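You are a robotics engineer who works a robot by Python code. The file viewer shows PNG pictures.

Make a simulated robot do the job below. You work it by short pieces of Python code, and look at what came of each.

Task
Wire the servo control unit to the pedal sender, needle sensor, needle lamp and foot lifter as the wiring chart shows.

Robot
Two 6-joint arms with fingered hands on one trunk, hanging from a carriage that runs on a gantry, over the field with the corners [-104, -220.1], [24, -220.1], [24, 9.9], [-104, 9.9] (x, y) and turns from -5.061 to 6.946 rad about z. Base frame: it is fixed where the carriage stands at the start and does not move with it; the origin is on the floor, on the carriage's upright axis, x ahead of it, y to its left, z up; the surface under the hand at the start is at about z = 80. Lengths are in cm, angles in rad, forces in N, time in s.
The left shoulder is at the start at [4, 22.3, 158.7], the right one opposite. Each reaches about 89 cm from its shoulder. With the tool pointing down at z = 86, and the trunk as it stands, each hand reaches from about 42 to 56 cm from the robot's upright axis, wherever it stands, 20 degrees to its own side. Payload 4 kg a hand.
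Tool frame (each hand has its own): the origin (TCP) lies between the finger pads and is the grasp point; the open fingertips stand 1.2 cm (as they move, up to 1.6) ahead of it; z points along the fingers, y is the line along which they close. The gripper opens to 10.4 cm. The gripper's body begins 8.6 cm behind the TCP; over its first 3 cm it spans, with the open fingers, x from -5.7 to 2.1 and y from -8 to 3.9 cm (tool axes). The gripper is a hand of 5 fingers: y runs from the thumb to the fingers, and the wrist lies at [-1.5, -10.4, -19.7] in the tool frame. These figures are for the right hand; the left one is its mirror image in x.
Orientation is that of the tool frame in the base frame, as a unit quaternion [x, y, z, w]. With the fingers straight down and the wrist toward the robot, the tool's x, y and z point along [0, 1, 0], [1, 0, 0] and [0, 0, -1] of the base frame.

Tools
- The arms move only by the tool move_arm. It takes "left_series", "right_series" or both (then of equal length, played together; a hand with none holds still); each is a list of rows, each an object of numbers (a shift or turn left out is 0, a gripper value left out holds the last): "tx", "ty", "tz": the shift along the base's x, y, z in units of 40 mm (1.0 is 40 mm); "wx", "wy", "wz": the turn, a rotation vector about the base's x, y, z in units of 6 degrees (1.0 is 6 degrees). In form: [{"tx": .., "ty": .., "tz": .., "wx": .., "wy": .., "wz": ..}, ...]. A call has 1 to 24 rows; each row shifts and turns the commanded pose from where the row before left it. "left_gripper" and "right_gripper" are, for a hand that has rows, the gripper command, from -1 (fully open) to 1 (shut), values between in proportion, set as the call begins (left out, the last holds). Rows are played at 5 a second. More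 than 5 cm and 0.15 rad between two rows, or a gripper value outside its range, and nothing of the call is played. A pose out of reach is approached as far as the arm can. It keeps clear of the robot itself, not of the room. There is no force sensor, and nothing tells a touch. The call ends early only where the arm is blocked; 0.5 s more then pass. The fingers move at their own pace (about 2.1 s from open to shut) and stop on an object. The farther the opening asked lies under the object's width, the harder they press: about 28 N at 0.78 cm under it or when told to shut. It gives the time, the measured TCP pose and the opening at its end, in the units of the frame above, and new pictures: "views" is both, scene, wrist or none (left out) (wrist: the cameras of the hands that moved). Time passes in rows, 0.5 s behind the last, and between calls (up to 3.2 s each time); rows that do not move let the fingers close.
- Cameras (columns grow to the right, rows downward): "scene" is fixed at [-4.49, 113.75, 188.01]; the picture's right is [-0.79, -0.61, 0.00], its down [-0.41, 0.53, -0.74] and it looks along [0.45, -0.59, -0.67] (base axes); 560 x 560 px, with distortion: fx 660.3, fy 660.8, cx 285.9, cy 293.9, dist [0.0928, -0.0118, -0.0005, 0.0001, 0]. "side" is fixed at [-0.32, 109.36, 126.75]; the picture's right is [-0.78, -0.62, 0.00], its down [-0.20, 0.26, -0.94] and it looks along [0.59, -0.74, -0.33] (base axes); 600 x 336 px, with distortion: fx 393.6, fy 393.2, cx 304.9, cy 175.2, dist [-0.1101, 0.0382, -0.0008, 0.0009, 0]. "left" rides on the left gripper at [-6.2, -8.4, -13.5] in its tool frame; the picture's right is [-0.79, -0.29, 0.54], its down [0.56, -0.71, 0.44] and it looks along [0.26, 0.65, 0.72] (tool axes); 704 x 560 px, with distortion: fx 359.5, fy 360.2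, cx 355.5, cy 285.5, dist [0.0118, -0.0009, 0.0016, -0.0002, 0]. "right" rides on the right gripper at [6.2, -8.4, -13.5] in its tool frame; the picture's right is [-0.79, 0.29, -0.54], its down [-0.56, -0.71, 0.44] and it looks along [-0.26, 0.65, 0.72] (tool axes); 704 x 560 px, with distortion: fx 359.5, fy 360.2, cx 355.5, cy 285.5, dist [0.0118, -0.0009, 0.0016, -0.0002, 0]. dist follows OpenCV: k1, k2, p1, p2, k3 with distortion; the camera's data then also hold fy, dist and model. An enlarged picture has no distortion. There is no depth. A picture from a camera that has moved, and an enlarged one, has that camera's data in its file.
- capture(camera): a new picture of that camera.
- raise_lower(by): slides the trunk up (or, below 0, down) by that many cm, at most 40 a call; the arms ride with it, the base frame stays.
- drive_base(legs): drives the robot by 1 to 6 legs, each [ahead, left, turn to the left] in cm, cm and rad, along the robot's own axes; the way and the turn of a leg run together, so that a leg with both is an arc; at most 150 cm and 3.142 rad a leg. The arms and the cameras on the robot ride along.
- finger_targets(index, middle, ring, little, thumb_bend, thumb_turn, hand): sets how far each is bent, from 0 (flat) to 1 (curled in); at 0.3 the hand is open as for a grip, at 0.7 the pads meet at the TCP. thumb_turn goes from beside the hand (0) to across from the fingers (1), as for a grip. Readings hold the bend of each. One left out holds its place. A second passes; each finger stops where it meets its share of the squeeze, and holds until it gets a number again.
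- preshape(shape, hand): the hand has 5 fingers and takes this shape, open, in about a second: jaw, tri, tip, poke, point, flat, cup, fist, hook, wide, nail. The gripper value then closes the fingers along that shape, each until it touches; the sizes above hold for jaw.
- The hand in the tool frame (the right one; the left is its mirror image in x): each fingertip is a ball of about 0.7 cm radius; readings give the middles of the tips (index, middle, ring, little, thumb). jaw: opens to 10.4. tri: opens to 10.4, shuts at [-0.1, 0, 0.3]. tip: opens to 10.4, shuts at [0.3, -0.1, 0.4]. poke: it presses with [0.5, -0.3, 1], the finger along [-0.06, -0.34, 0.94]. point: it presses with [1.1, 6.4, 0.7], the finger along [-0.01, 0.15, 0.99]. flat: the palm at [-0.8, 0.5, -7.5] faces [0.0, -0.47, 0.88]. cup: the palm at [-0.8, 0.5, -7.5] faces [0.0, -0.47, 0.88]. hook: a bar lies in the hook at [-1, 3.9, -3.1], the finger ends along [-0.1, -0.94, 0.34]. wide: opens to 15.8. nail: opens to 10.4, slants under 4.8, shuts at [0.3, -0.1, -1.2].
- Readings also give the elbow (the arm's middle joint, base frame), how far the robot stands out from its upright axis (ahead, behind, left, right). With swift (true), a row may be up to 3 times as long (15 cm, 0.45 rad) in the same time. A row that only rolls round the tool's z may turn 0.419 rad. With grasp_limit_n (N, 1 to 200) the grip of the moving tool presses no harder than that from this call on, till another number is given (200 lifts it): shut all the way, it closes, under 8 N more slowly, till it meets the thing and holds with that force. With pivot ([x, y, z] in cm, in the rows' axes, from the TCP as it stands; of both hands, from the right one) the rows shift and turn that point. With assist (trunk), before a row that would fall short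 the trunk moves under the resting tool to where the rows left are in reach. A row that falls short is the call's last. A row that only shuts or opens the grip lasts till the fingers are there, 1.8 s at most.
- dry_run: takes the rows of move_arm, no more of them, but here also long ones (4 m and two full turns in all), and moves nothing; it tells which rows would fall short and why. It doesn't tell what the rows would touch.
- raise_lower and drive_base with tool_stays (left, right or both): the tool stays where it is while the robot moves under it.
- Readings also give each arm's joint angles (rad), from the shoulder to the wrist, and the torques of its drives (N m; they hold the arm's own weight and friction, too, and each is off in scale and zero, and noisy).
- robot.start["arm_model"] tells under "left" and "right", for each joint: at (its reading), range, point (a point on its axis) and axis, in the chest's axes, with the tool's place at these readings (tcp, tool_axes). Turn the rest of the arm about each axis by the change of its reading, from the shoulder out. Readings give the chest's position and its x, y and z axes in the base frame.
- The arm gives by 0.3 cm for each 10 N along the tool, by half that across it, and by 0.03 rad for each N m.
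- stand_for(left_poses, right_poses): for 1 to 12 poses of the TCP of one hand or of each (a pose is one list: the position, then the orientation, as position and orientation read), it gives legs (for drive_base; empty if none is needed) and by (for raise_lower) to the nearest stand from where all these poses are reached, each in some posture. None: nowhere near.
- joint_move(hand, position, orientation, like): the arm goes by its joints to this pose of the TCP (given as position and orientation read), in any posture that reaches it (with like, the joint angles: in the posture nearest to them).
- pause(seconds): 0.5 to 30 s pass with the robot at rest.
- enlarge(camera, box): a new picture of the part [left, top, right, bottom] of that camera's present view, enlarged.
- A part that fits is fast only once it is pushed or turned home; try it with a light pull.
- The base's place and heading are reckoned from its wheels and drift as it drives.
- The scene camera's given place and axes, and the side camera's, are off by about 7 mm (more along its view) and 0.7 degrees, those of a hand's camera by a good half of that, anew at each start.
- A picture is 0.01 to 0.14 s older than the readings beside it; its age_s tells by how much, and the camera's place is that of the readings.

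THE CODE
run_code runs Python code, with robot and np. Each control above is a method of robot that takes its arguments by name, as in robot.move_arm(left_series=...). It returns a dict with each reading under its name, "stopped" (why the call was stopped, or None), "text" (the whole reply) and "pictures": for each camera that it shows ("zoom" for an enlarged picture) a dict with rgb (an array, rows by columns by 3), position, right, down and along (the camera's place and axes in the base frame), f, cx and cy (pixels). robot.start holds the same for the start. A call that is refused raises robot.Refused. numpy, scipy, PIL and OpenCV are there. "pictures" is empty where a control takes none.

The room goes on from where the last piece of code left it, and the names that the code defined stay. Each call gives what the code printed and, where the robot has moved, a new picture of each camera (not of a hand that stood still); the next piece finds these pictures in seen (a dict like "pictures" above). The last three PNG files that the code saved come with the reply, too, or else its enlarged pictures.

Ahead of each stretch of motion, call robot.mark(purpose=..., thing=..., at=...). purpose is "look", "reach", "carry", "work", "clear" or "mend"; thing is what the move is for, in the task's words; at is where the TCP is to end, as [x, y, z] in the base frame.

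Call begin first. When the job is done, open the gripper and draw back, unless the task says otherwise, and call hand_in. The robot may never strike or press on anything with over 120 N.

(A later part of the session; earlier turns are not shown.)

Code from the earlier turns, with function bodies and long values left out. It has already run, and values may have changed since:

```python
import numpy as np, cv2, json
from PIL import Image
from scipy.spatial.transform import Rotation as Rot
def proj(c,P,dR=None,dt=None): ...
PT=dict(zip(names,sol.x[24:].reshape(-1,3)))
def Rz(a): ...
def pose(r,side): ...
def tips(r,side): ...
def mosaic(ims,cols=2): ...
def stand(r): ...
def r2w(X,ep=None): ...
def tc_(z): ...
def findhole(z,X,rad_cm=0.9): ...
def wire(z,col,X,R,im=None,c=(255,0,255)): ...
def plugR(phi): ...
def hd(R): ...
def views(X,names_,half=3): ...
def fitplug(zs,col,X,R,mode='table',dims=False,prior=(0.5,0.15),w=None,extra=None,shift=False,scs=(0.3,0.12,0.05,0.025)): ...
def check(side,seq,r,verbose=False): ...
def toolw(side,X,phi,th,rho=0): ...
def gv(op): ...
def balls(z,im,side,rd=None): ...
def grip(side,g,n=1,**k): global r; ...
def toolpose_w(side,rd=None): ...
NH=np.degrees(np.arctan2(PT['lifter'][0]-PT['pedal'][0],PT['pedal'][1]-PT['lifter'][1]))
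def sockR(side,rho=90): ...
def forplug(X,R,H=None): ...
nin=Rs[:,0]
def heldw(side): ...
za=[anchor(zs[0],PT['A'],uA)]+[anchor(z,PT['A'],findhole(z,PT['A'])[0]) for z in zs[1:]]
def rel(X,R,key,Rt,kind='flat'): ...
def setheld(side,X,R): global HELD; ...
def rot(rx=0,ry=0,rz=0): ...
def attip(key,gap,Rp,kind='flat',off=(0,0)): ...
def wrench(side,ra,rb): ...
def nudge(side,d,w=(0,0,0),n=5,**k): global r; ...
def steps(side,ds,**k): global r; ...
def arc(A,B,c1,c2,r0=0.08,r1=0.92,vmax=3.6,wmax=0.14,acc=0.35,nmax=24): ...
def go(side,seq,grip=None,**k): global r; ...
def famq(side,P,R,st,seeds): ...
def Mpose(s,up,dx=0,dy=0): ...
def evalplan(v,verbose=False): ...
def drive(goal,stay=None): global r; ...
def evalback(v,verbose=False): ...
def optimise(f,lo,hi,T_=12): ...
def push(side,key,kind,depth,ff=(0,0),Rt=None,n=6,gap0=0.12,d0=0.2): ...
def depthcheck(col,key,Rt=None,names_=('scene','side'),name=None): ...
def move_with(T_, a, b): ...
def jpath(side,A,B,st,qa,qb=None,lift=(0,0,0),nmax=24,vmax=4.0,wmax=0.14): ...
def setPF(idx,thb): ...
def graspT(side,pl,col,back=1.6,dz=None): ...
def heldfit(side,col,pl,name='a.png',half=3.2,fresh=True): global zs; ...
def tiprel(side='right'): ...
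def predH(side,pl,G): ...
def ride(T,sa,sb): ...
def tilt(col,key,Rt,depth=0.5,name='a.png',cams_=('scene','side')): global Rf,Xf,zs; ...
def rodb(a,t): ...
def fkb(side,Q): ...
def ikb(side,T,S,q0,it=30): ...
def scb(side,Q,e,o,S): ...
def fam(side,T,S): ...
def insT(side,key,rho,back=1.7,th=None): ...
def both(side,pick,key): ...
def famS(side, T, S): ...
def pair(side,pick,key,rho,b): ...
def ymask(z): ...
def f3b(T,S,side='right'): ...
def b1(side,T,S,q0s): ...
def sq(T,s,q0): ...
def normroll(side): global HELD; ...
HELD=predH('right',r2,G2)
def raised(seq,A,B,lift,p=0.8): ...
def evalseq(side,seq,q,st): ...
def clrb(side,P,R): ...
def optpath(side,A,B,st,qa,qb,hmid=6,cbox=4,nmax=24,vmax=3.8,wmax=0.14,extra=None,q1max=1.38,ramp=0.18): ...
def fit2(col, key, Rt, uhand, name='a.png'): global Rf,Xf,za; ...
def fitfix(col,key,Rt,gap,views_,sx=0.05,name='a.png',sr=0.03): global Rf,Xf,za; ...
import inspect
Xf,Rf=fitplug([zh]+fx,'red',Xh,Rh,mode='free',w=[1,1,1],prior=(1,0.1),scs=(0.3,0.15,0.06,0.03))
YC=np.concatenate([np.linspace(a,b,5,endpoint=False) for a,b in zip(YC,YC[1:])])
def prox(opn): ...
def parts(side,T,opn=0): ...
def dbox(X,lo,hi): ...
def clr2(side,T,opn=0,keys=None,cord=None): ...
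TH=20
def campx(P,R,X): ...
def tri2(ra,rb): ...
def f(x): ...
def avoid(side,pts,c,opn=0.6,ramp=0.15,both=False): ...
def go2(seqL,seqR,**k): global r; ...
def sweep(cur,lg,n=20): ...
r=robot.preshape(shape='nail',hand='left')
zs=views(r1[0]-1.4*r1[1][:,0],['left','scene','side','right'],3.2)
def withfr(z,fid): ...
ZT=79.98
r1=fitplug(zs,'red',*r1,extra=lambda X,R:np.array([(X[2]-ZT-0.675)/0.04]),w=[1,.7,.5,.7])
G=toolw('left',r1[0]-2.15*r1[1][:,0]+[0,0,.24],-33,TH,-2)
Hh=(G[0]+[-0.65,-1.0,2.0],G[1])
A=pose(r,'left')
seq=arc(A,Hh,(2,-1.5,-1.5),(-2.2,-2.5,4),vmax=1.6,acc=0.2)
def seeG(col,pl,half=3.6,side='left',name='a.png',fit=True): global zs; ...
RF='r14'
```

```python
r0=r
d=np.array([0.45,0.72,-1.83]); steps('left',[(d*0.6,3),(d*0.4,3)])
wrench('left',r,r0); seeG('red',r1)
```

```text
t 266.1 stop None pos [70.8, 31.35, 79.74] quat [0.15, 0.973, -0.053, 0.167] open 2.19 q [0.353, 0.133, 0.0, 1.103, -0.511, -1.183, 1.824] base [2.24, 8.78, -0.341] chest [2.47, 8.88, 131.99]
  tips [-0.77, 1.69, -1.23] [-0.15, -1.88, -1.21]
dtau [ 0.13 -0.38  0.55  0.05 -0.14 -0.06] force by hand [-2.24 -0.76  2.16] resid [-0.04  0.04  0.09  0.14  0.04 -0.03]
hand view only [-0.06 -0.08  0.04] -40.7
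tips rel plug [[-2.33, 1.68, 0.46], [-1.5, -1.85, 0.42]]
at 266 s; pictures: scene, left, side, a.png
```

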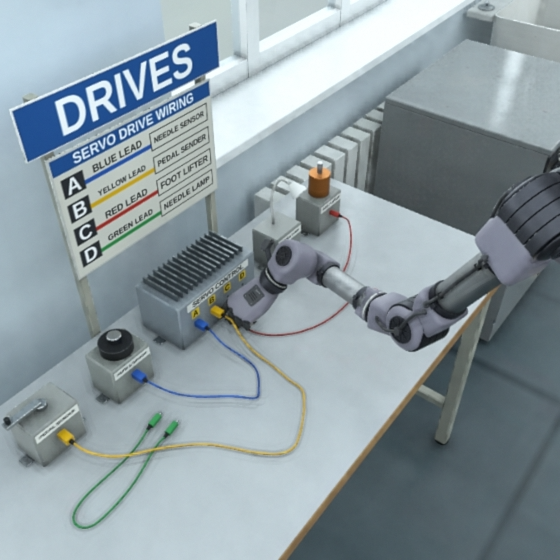

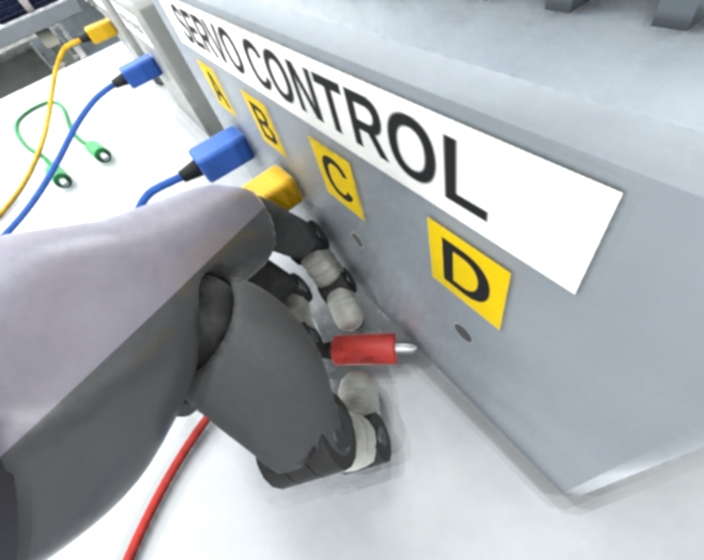

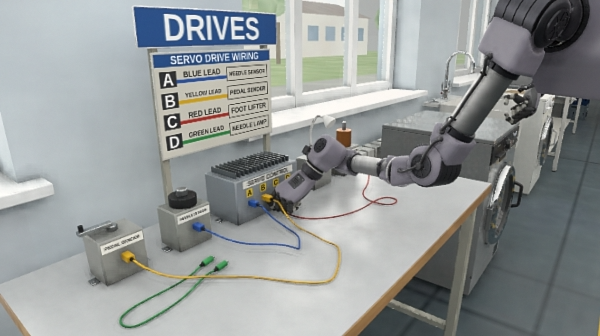

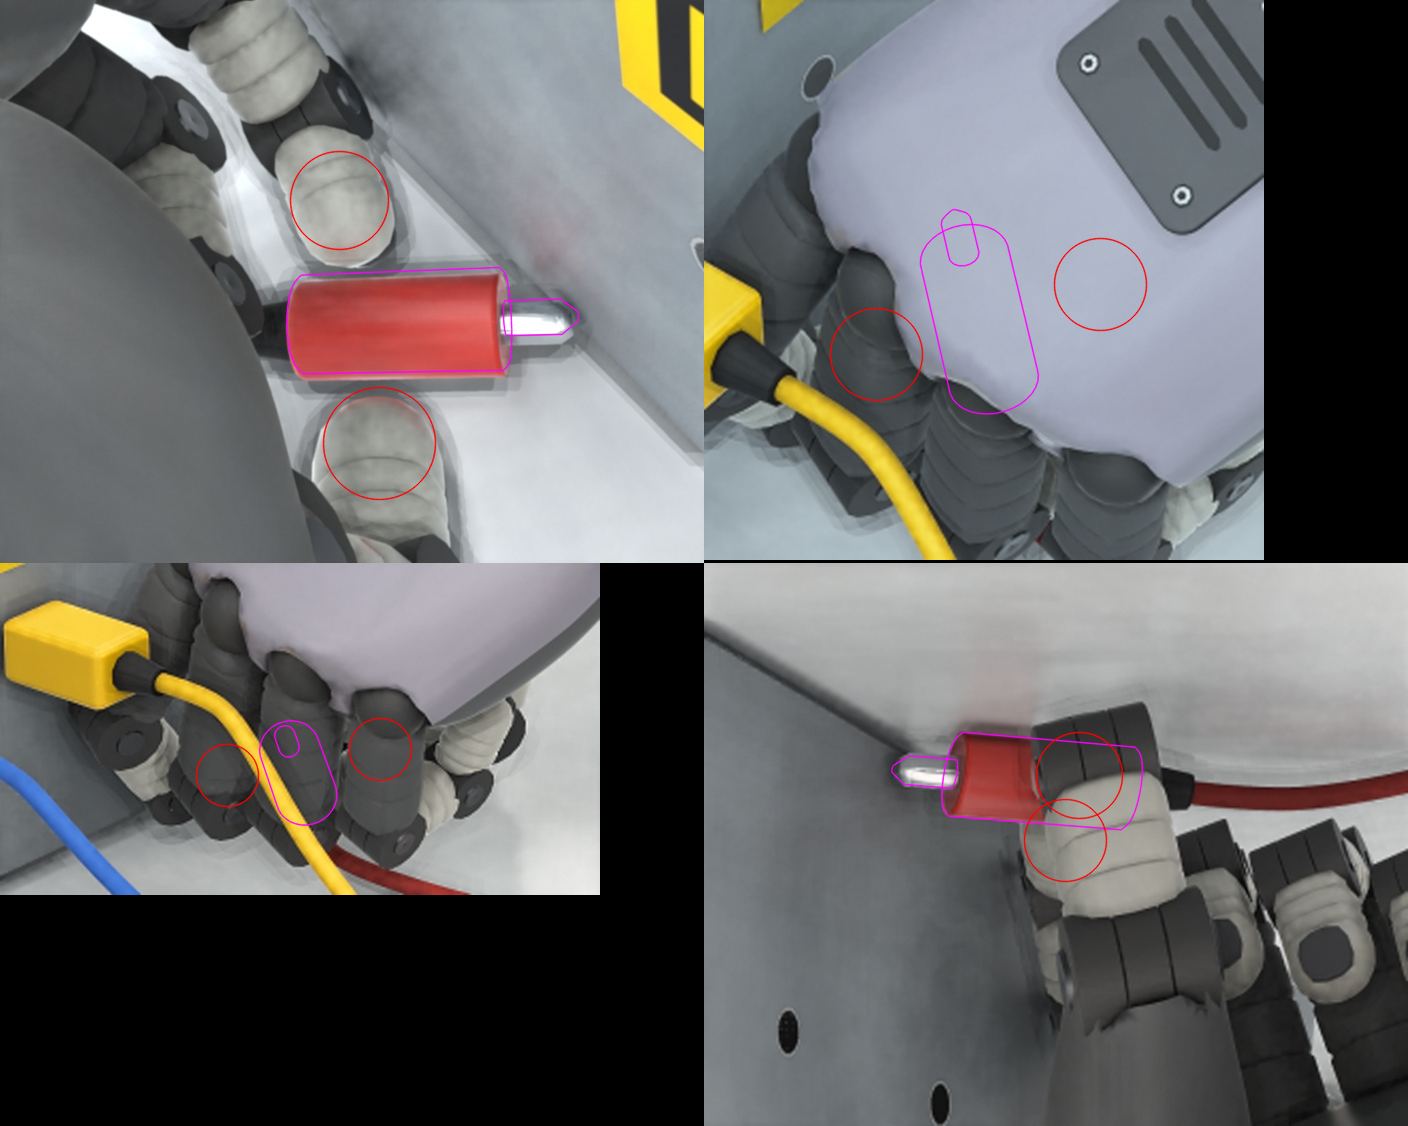

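```python
steps('left',[((-0.17,0.03,-0.14),2)])
robot.mark(purpose='reach',thing='red plug for socket C',at=pose(r,'left')[0].round(1).tolist())
grip('left',1,2,grasp_limit_n=8)
seeG('red',r1)
```

```text
t 266.7 stop None pos [70.42, 31.24, 79.54] quat [0.15, 0.973, -0.053, 0.166] open 2.19 q [0.34, 0.133, 0.0, 1.117, -0.511, -1.187, 1.824] base [2.24, 8.77, -0.341] chest [2.47, 8.88, 131.99]
  tips [-0.77, 1.69, -1.23] [-0.15, -1.88, -1.21]
t 268.4 stop None pos [70.42, 31.24, 79.54] quat [0.15, 0.973, -0.053, 0.166] open 0.8 q [0.342, 0.133, 0.0, 1.117, -0.511, -1.187, 1.824] base [2.24, 8.77, -0.341] chest [2.46, 8.89, 131.99]
  tips [-0.78, 0.89, -1.19] [0.02, -1.27, -1.28] [0.74, 0.98, 1.0, 1.0, 0.5, 1.0]
hand view only [-0.14 -0.4   0.04] -36.9
tips rel plug [[-2.22, 0.62, 0.27], [-2.12, -1.68, 0.19]]
at 268 s; pictures: scene, left, side, a.png
```

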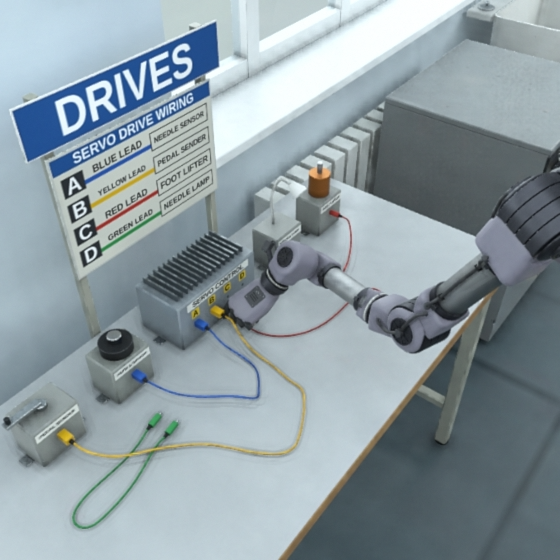

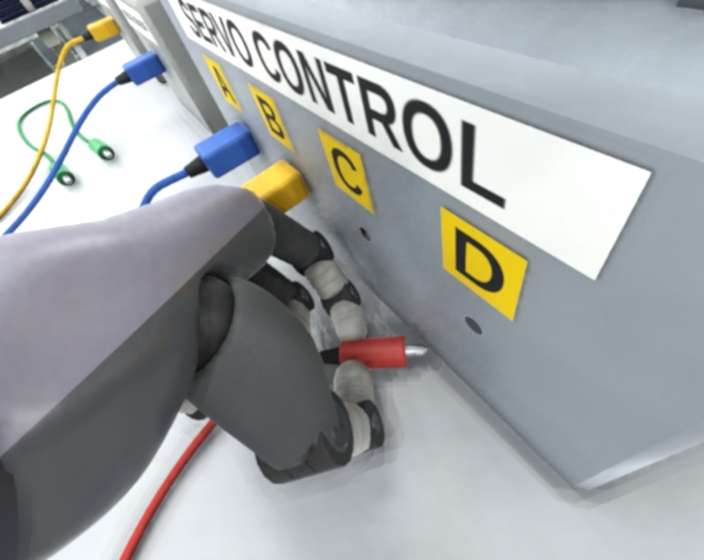

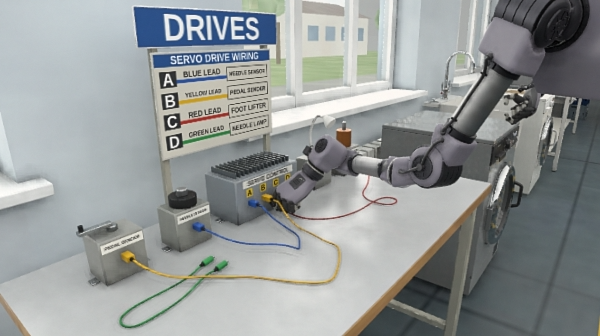

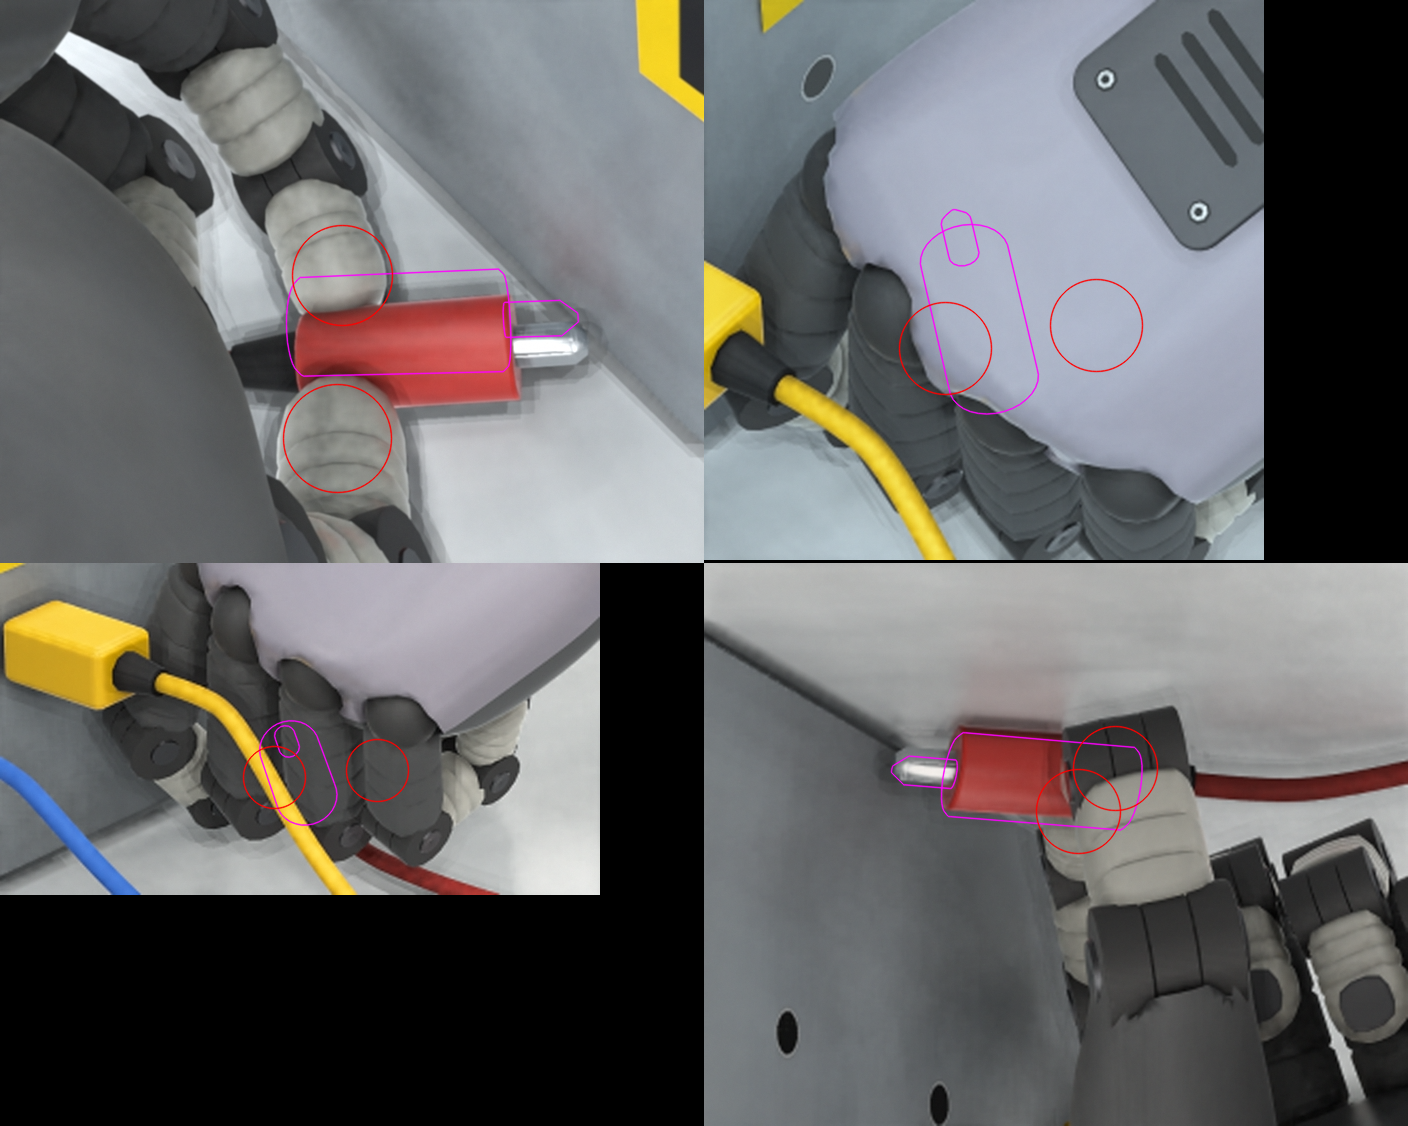

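```python
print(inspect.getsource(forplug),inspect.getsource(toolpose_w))
h=fitplug([zs[0],zs[3]],'red',r1[0]+[-0.14,-0.4,0],plugR(-38)@rot(2,0,0),mode='free',w=[1,1],extra=lambda X,R:np.array([(X[2]-ZT-0.675)/0.1]),prior=(0.5,0.1)); print(h[0],hd(h[1]),h[1][2])
setheld('left',*h); normroll('left'); print(HELD)
Image.fromarray(mosaic([wire(z,'red',*h) for z in (zs[0],zs[3])],2)).save('a.png')
Rc=sockR('left',-10)
for gap in (2.5,0.3,-0.95):
    T=attip('C',gap,Rc,'round'); print(gap,T[0],clr2('left',T,0,['B'],YC))
```

```text
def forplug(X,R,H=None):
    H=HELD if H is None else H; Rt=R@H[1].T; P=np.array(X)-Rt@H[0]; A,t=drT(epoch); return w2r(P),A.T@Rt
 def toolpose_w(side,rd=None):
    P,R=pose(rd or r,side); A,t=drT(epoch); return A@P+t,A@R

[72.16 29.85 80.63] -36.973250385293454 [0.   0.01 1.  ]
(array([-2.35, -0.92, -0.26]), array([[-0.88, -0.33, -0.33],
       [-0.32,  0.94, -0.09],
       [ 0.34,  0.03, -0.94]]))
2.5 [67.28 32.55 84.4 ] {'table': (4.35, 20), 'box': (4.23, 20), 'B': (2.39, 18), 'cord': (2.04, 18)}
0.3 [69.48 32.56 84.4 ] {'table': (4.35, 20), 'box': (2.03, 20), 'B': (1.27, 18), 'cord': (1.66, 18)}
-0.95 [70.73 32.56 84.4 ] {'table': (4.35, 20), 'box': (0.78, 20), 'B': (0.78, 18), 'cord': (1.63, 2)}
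at 268 s; pictures: a.png
```

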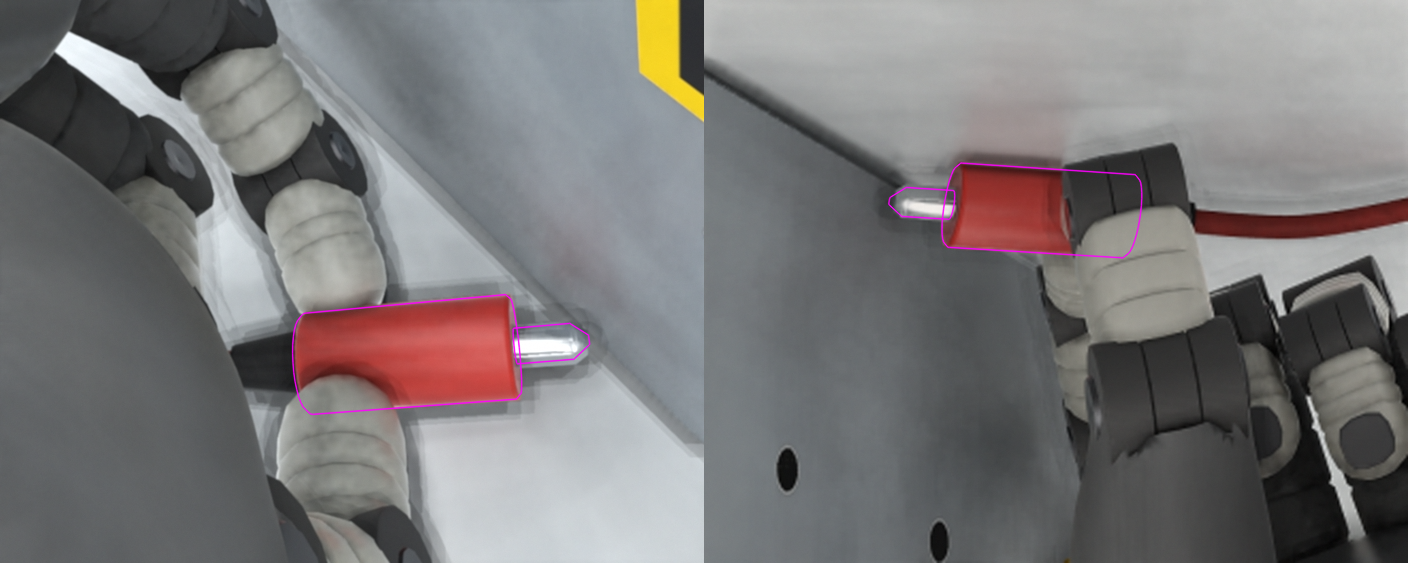

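```python
A=pose(r,'left'); B=attip('C',1.8,Rc,'round')
seq=arc(A,B,(-1.6,-1.2,2.2),(-1.2,-1.0,-0.3),r0=0.1,r1=0.95,vmax=1.2,wmax=0.085,acc=0.2); print(len(seq))
ok=True
for T in seq:
    tip=r2w(T[0]+T[1]@(HELD[0]+0.95*HELD[1][:,0])); c=clr2('left',T,0,['B'],YC); print(tip.round(2),c); ok&=tip[0]<72.8 and min(v[0] for v in c.values())>0.2
assert ok and check('left',seq,r)>0.25
robot.mark(purpose='carry',thing='red plug to socket C',at=B[0].round(1).tolist())
go('left',seq,1,grasp_limit_n=20)
def meas4(col,key,Rt,half=2.8,use=(0,1,2,3),name='a.png',side='left',fit=True):
    global zs,za,Xf,Rf
    Xh,Rh=heldw(side); zs=views((Xh+PT[key])/2+[-0.7,0,0],[side,'scene','side','right'],half); zs[3]=withfr(zs[3],RF); za=list(zs)
    for i,z in enumerate(zs):
        uv,u=findhole(z,PT[key],0.35); print(z['name'],'hole',None if uv is None else uv.round(1),u.round(1))
    Xf,Rf=Xh,Rh
    if fit: Xf,Rf=fitplug([za[i] for i in use],col,Xh,Rh,mode='free',w=[1]*len(use)); rel(Xf,Rf,key,Rt,'round'); print('moved in hand',Xf-Xh,np.degrees(Rot.from_matrix(Rf@Rh.T).as_rotvec()))
    draw4(col,key,name)
def draw4(col,key,name='a.png'):
    ims=[]
    for z in za:
        im=wire(z,col,Xf,Rf); a=np.linspace(0,2*np.pi,16,endpoint=False); o=np.c_[0*a,.29*np.cos(a),.29*np.sin(a)]
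        cv2.polylines(im,[(proj(tc_(z),PT[key]+o)*8).astype(np.int32)],True,(0,255,255),1,cv2.LINE_AA,3); ims.append(im)
    Image.fromarray(mosaic(ims,2)).save(name)
meas4('red','C',Rc,use=(0,1,3))
```

```text
10
[72.41 28.99 81.32] {'table': (0.68, 20), 'box': (1.22, 18), 'B': (0.63, 19), 'cord': (1.05, 8)}
[71.83 28.95 82.21] {'table': (1.55, 20), 'box': (2.04, 18), 'B': (0.83, 19), 'cord': (1.08, 4)}
[71.51 29.18 82.83] {'table': (2.12, 20), 'box': (2.76, 18), 'B': (1.19, 19), 'cord': (1.45, 4)}
[71.3  29.48 83.29] {'table': (2.53, 20), 'box': (3.34, 18), 'B': (1.47, 19), 'cord': (1.43, 2)}
[71.14 29.83 83.68] {'table': (2.88, 20), 'box': (3.86, 18), 'B': (1.86, 19), 'cord': (1.6, 2)}
[71.02 30.22 84.05] {'table': (3.18, 20), 'box': (4.17, 0), 'B': (2.21, 7), 'cord': (1.9, 2)}
[70.92 30.64 84.39] {'table': (3.46, 20), 'box': (4.42, 0), 'B': (2.27, 18), 'cord': (2.2, 18)}
[70.85 31.12 84.74] {'table': (3.74, 20), 'box': (4.29, 20), 'B': (2.31, 18), 'cord': (2.16, 18)}
[70.85 31.69 85.1 ] {'table': (4.04, 20), 'box': (4.03, 20), 'B': (2.32, 18), 'cord': (2.13, 18)}
[71.22 32.38 85.45] {'table': (4.35, 20), 'box': (3.53, 20), 'B': (1.89, 18), 'cord': (1.82, 18)}
check: margin 0.37 max dq 0.07 lowest elbow/wrist 98.8 end q [ 0.52  0.05  0.    0.93 -0.75 -1.64  2.36]
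t 270.8 stop None pos [68.07, 32.58, 84.36] quat [-0.159, 0.967, 0.073, 0.186] open 0.59 q [0.522, 0.047, 0.0, 0.92, -0.752, -1.639, 2.37] base [2.24, 8.78, -0.341] chest [2.49, 8.89, 131.99]
  err [ 0.09  0.03 -0.04] [ 0.27 -0.16  0.31] tips [-0.63, 0.78, -1.23] [0.15, -1.37, -1.31]
left hole None [563.5 266.2]
scene hole [176.1 224.4] [175.9 223.5]
side hole [222.9 141.7] [222.6 140.6]
right hole None [238.9 305.7]
tip rel socket [-1.68 -0.06 -0.06] front [-2.63 -0.03 -0.09] rot err deg (roll,pitch,yaw) [ 3.4  -1.72 -1.83]
moved in hand [ 0.04 -0.06 -0.05] [ 3.13 -1.55 -2.13]
at 271 s; pictures: scene, left, side, a.png
```

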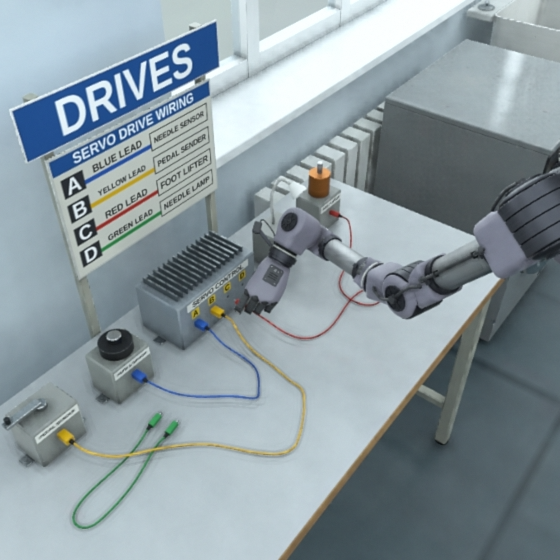

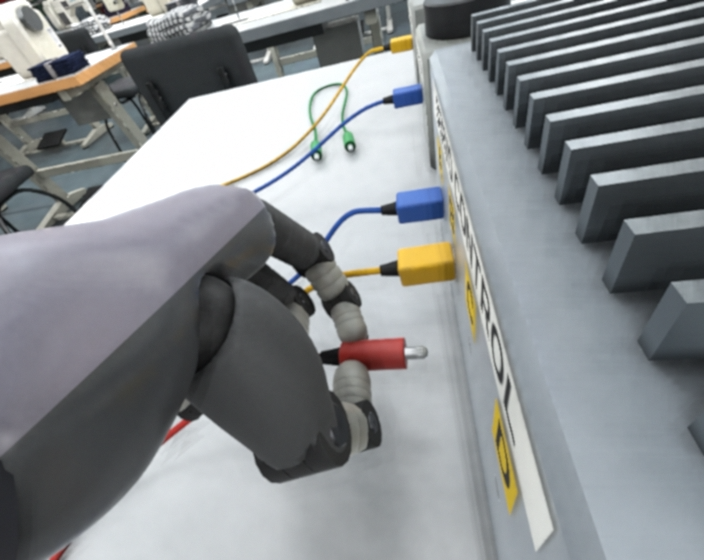

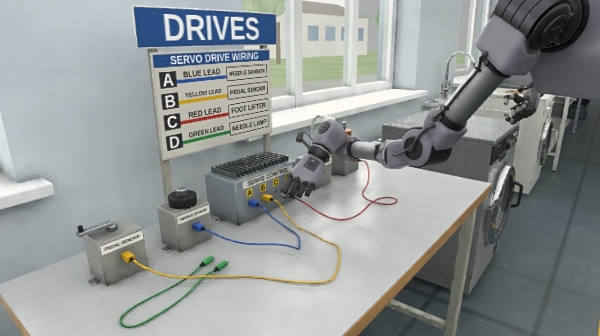

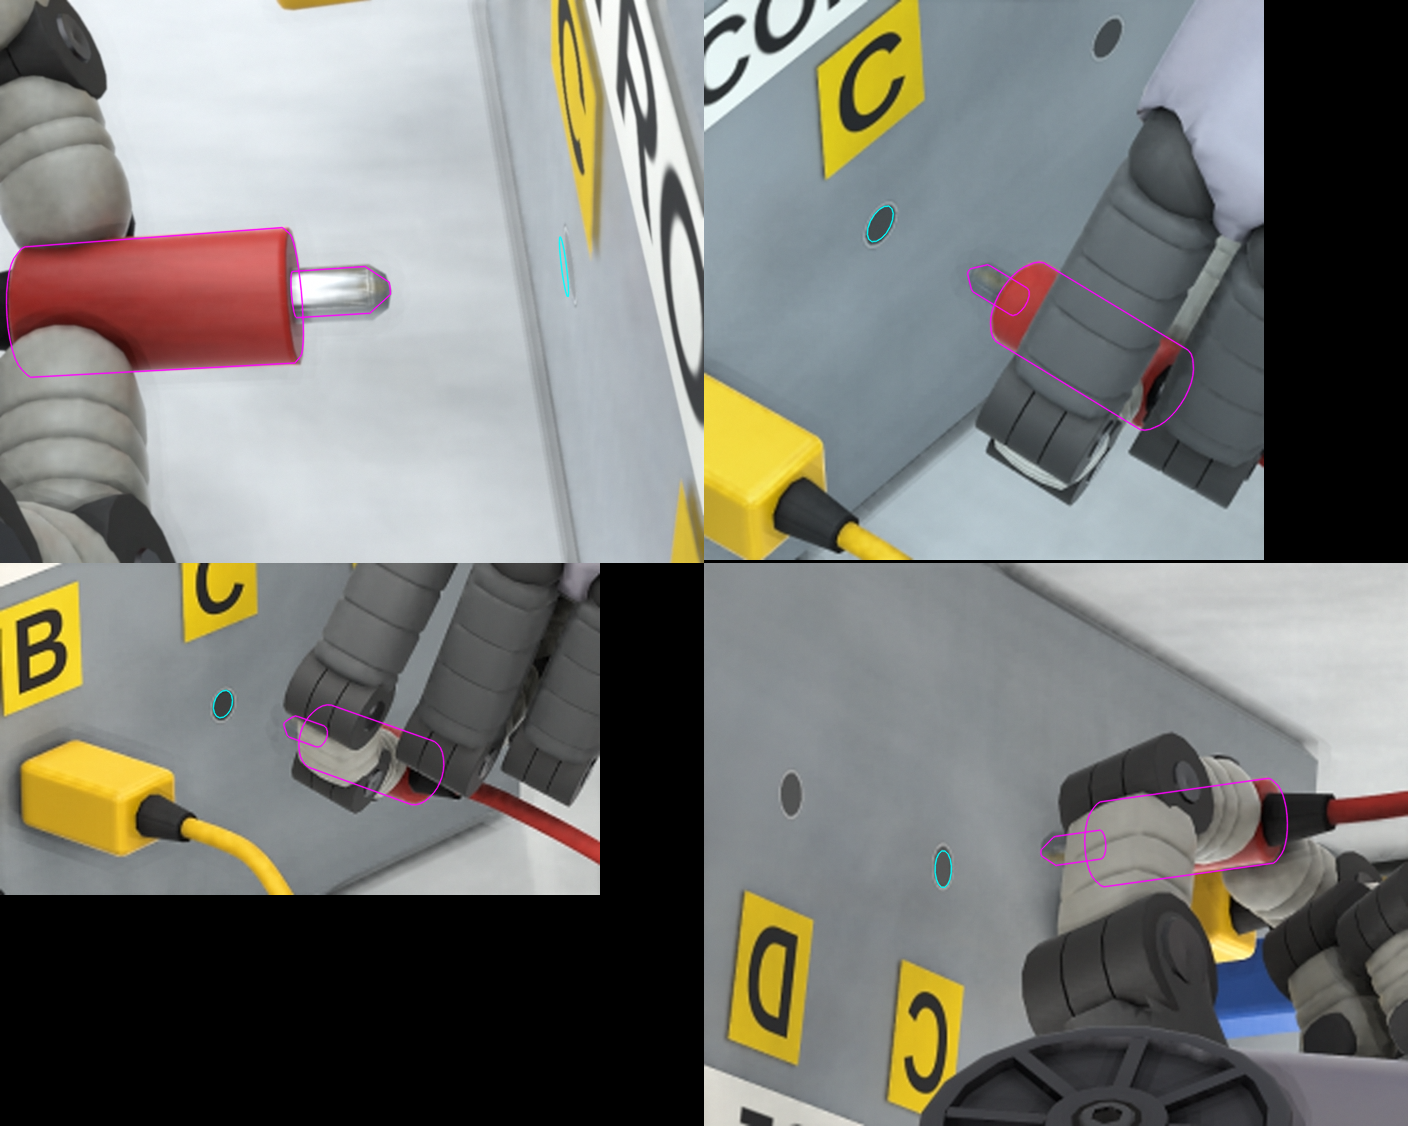

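```python
def approach(side,key,Rt,gap,n=4,off=(0,0)):
    tip=Xf+Rf[:,0]*0.95; N=Rz(np.radians(NH)); goal=PT[key]+N@np.array([-gap,off[0],off[1]]); w=np.cross(Rf[:,0],Rt[:,0])
    P,R=pose(r,side); Pw=r2w(P); Pn=goal+Rot.from_rotvec(w).as_matrix()@(Pw-tip); print('shift',Pn-Pw,'turn',np.degrees(w))
    setheld(side,Xf,Rf); nudge(side,Pn-Pw,np.degrees(w),n)
robot.mark(purpose='work',thing='red plug into socket C',at=attip('C',-0.95,Rc,'round')[0].round(1).tolist())
approach('left','C',Rc,0.25)
meas4('red','C',Rc,use=(0,1,3))
```

```text
shift [ 1.39 -0.04  0.16] turn [-0.01  1.69  1.88]
t 272.1 stop None pos [69.44, 32.61, 84.71] quat [-0.176, 0.967, 0.075, 0.17] open 0.67 q [0.616, 0.054, 0.0, 0.78, -0.728, -1.639, 2.398] base [2.24, 8.78, -0.341] chest [2.46, 8.89, 131.99]
  tips [-0.63, 0.78, -1.23] [0.08, -1.28, -1.26]
left hole None [485.7 283.6]
scene hole [213.1 247.1] [214.1 246.4]
side hole [248.8 156.4] [250.6 154.6]
right hole [281.5 290.5] [282.1 292.7]
tip rel socket [-0.19  0.09  0.14] front [-1.14  0.05  0.14] rot err deg (roll,pitch,yaw) [3.15 0.14 2.41]
moved in hand [ 0.08 -0.04 -0.05] [0.18 0.09 2.22]
at 272 s; pictures: scene, left, side, a.png
```

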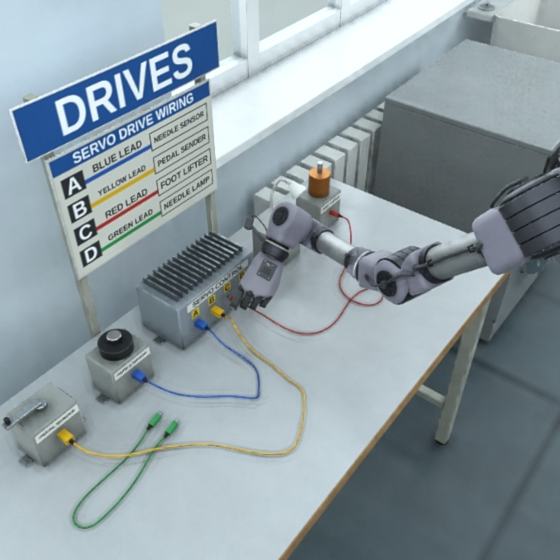

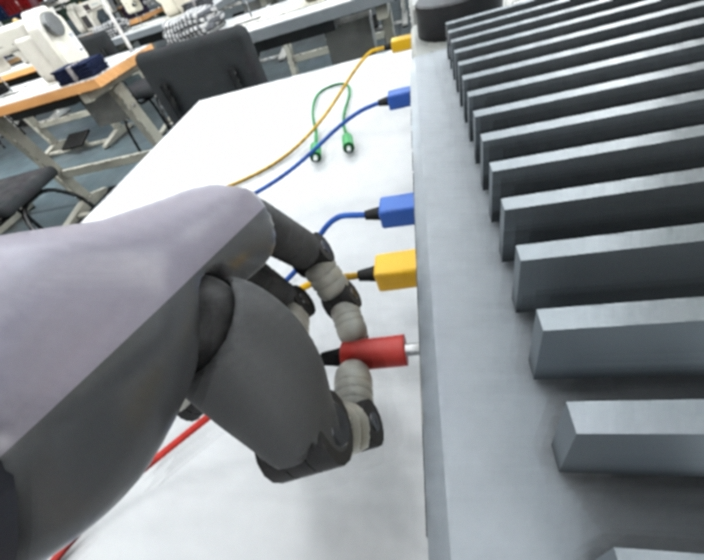

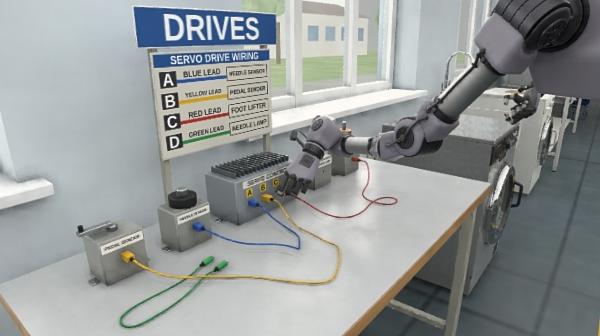

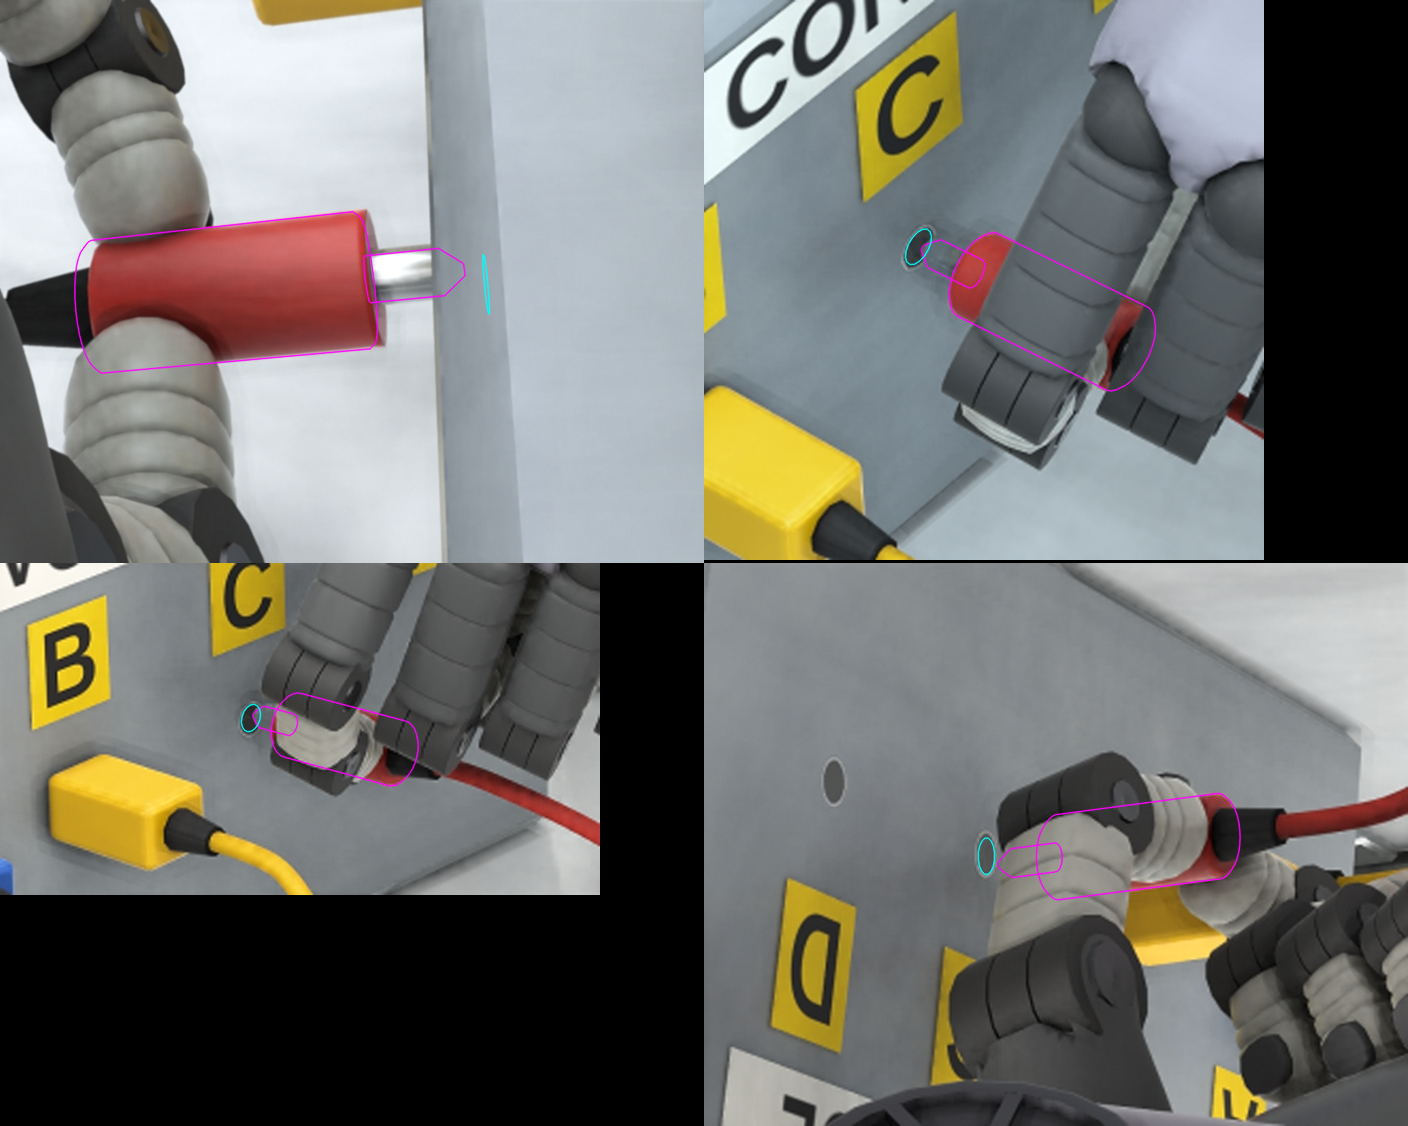

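```python
X2,R2=fitplug(za[1:],'red',Xf,Rf,mode='free',w=[1,1,1],prior=(0.5,0.03)); rel(X2,R2,'C',Rc,'round')
r0=r
steps('left',[((0.1,-0.07,-0.12),2),((1.25,0.0,0.0),5)])
wrench('left',r,r0)
def tilt4(col,key,Rt,depth=0.3,name='a.png',use=(1,2,3),side='left'):
    global zs,za,Xf,Rf
    zs=views(PT[key]-nin*1.8,[side,'scene','side','right'],2.8); zs[3]=withfr(zs[3],RF); za=list(zs); L=0.95
    def ex(X,R):
        m=X+R[:,0]*(L+max(0,(PT[key]-X)@nin))/2-PT[key]; return np.r_[m[1]/0.04,m[2]/0.04]
    Xf,Rf=fitplug([zs[i] for i in use],col,PT[key]-nin*depth,Rt,mode='free',w=[1]*len(use),prior=(0.5,0.15),extra=ex,scs=(0.3,0.2,0.1,0.05,0.025)); rel(Xf,Rf,key,Rt,'round'); draw4(col,key,name)
tilt4('red','C',Rc)
```

```text
tip rel socket [-0.19  0.07  0.13] front [-1.14  0.03  0.13] rot err deg (roll,pitch,yaw) [3.09 0.41 2.05]
t 273.8 stop None pos [70.42, 32.44, 84.28] quat [-0.176, 0.967, 0.076, 0.169] open 0.59 q [0.668, 0.056, 0.0, 0.679, -0.726, -1.604, 2.428] base [2.23, 8.78, -0.341] chest [2.44, 8.93, 131.98]
  tips [-0.79, 0.91, -1.26] [0.03, -1.22, -1.28]
dtau [ 3.89  1.16  2.39 -0.5   1.86  0.08] force by hand [ 9.2   0.26 -0.05] resid [-0.17  0.05  0.42  0.22 -0.01 -0.14]
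tip rel socket [ 0.58  0.03 -0.  ] front [-0.36 -0.07 -0.09] rot err deg (roll,pitch,yaw) [-0.01 -5.04  6.  ]
at 274 s; pictures: scene, left, side, a.png
```

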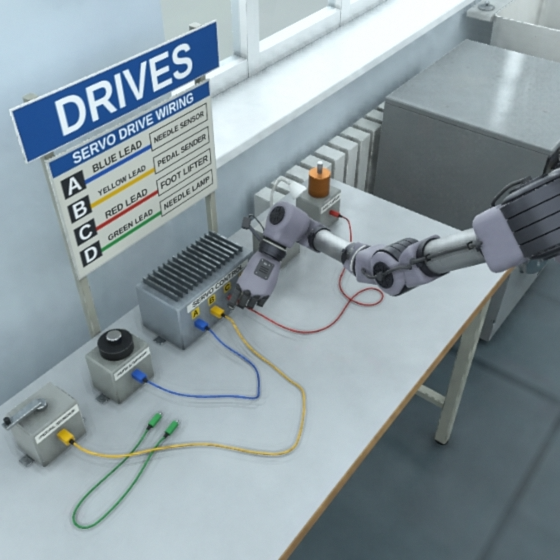

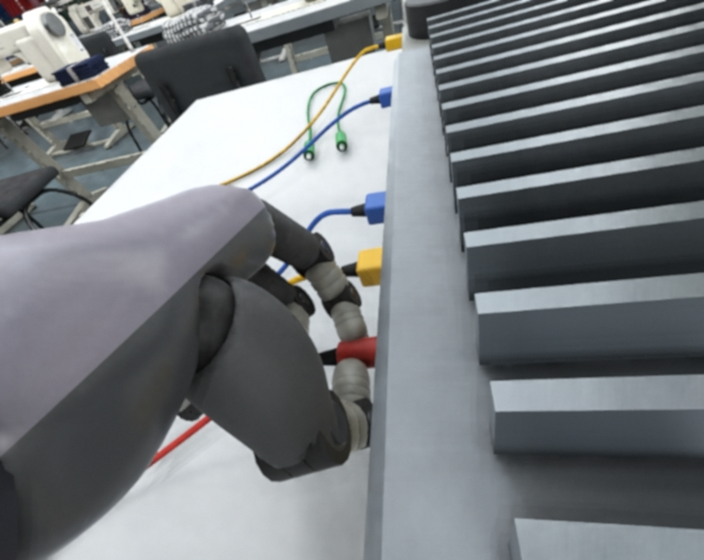

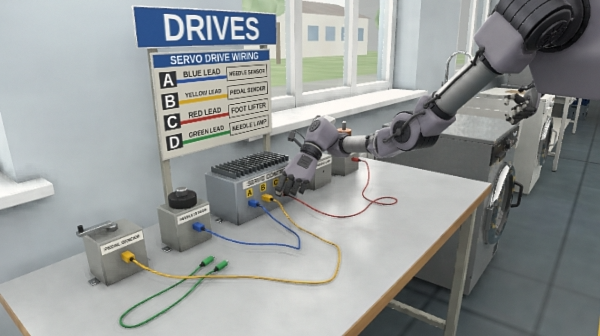

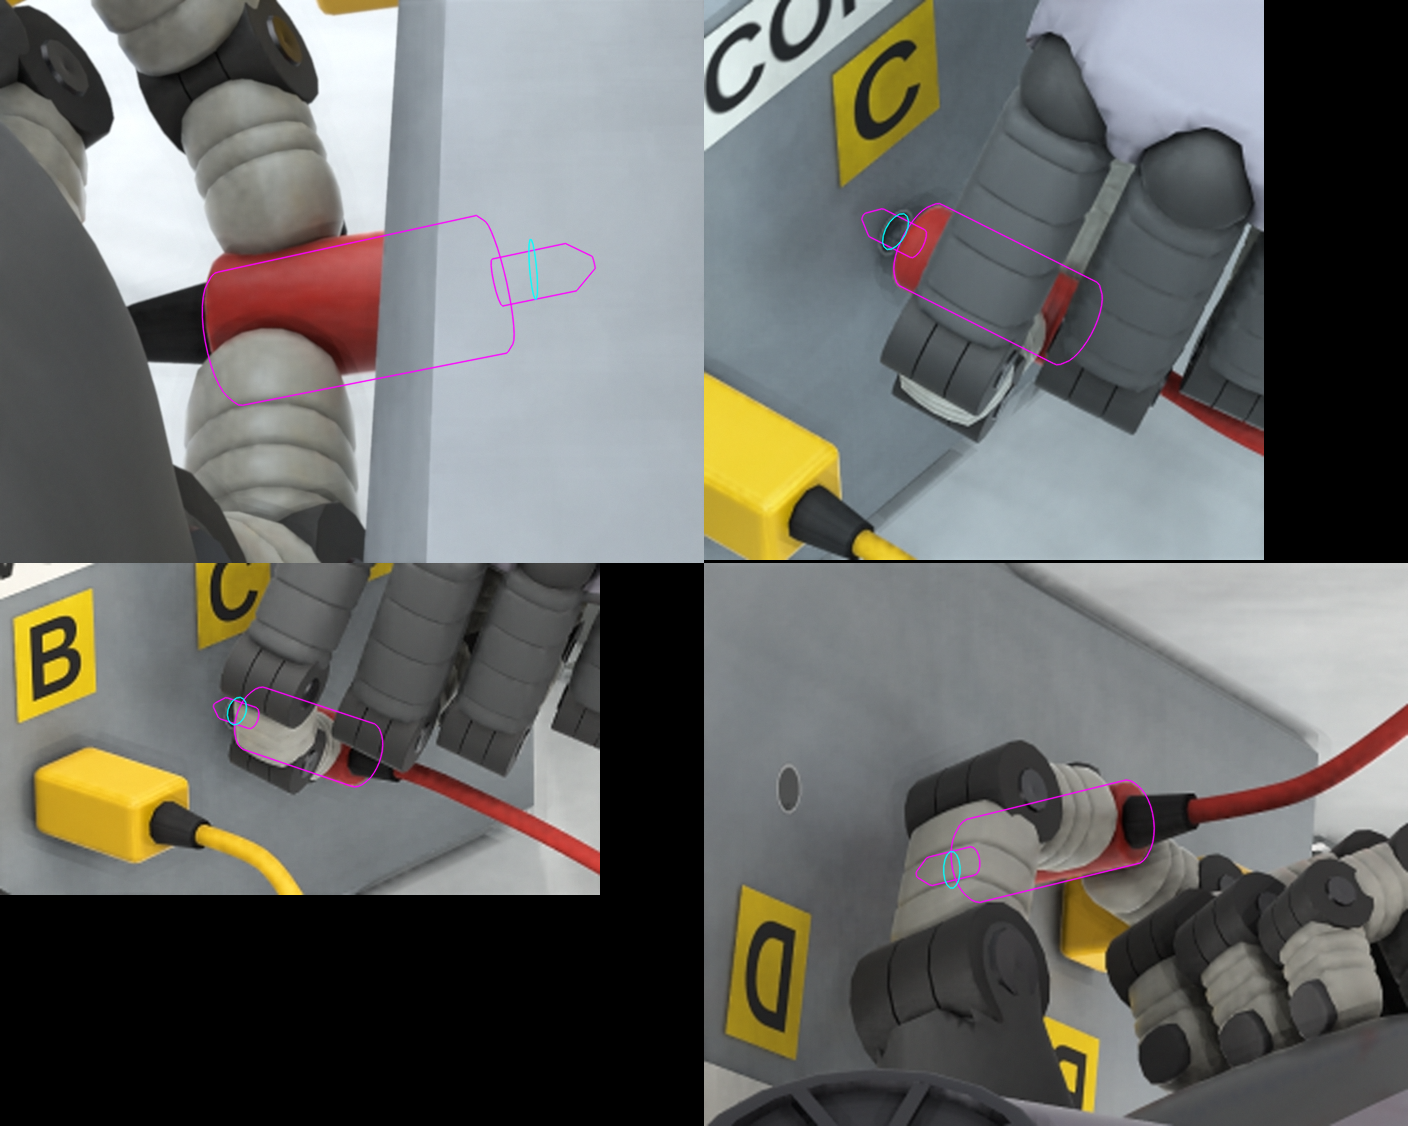

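```python
steps('left',[((0.05,0.2,0.24),2),((0.35,0.03,0.06),3)])
wrench('left',r,r0); tilt4('red','C',Rc,0.1)
```

```text
t 275.1 stop None pos [70.68, 32.83, 84.36] quat [-0.176, 0.967, 0.077, 0.169] open 0.53 q [0.681, 0.063, 0.0, 0.661, -0.724, -1.597, 2.426] base [2.24, 8.78, -0.341] chest [2.39, 8.93, 131.98]
  tips [-0.75, 0.75, -1.17] [0.2, -1.16, -1.35]
dtau [ 5.81  1.51  3.25 -0.78  2.58  0.2 ] force by hand [12.91  0.18  0.34] resid [-0.1   0.06  0.33  0.29 -0.04 -0.12]
tip rel socket [ 0.7   0.01 -0.02] front [-0.24  0.   -0.07] rot err deg (roll,pitch,yaw) [ 2.35 -2.65  0.18]
at 275 s; pictures: scene, left, side, a.png
```

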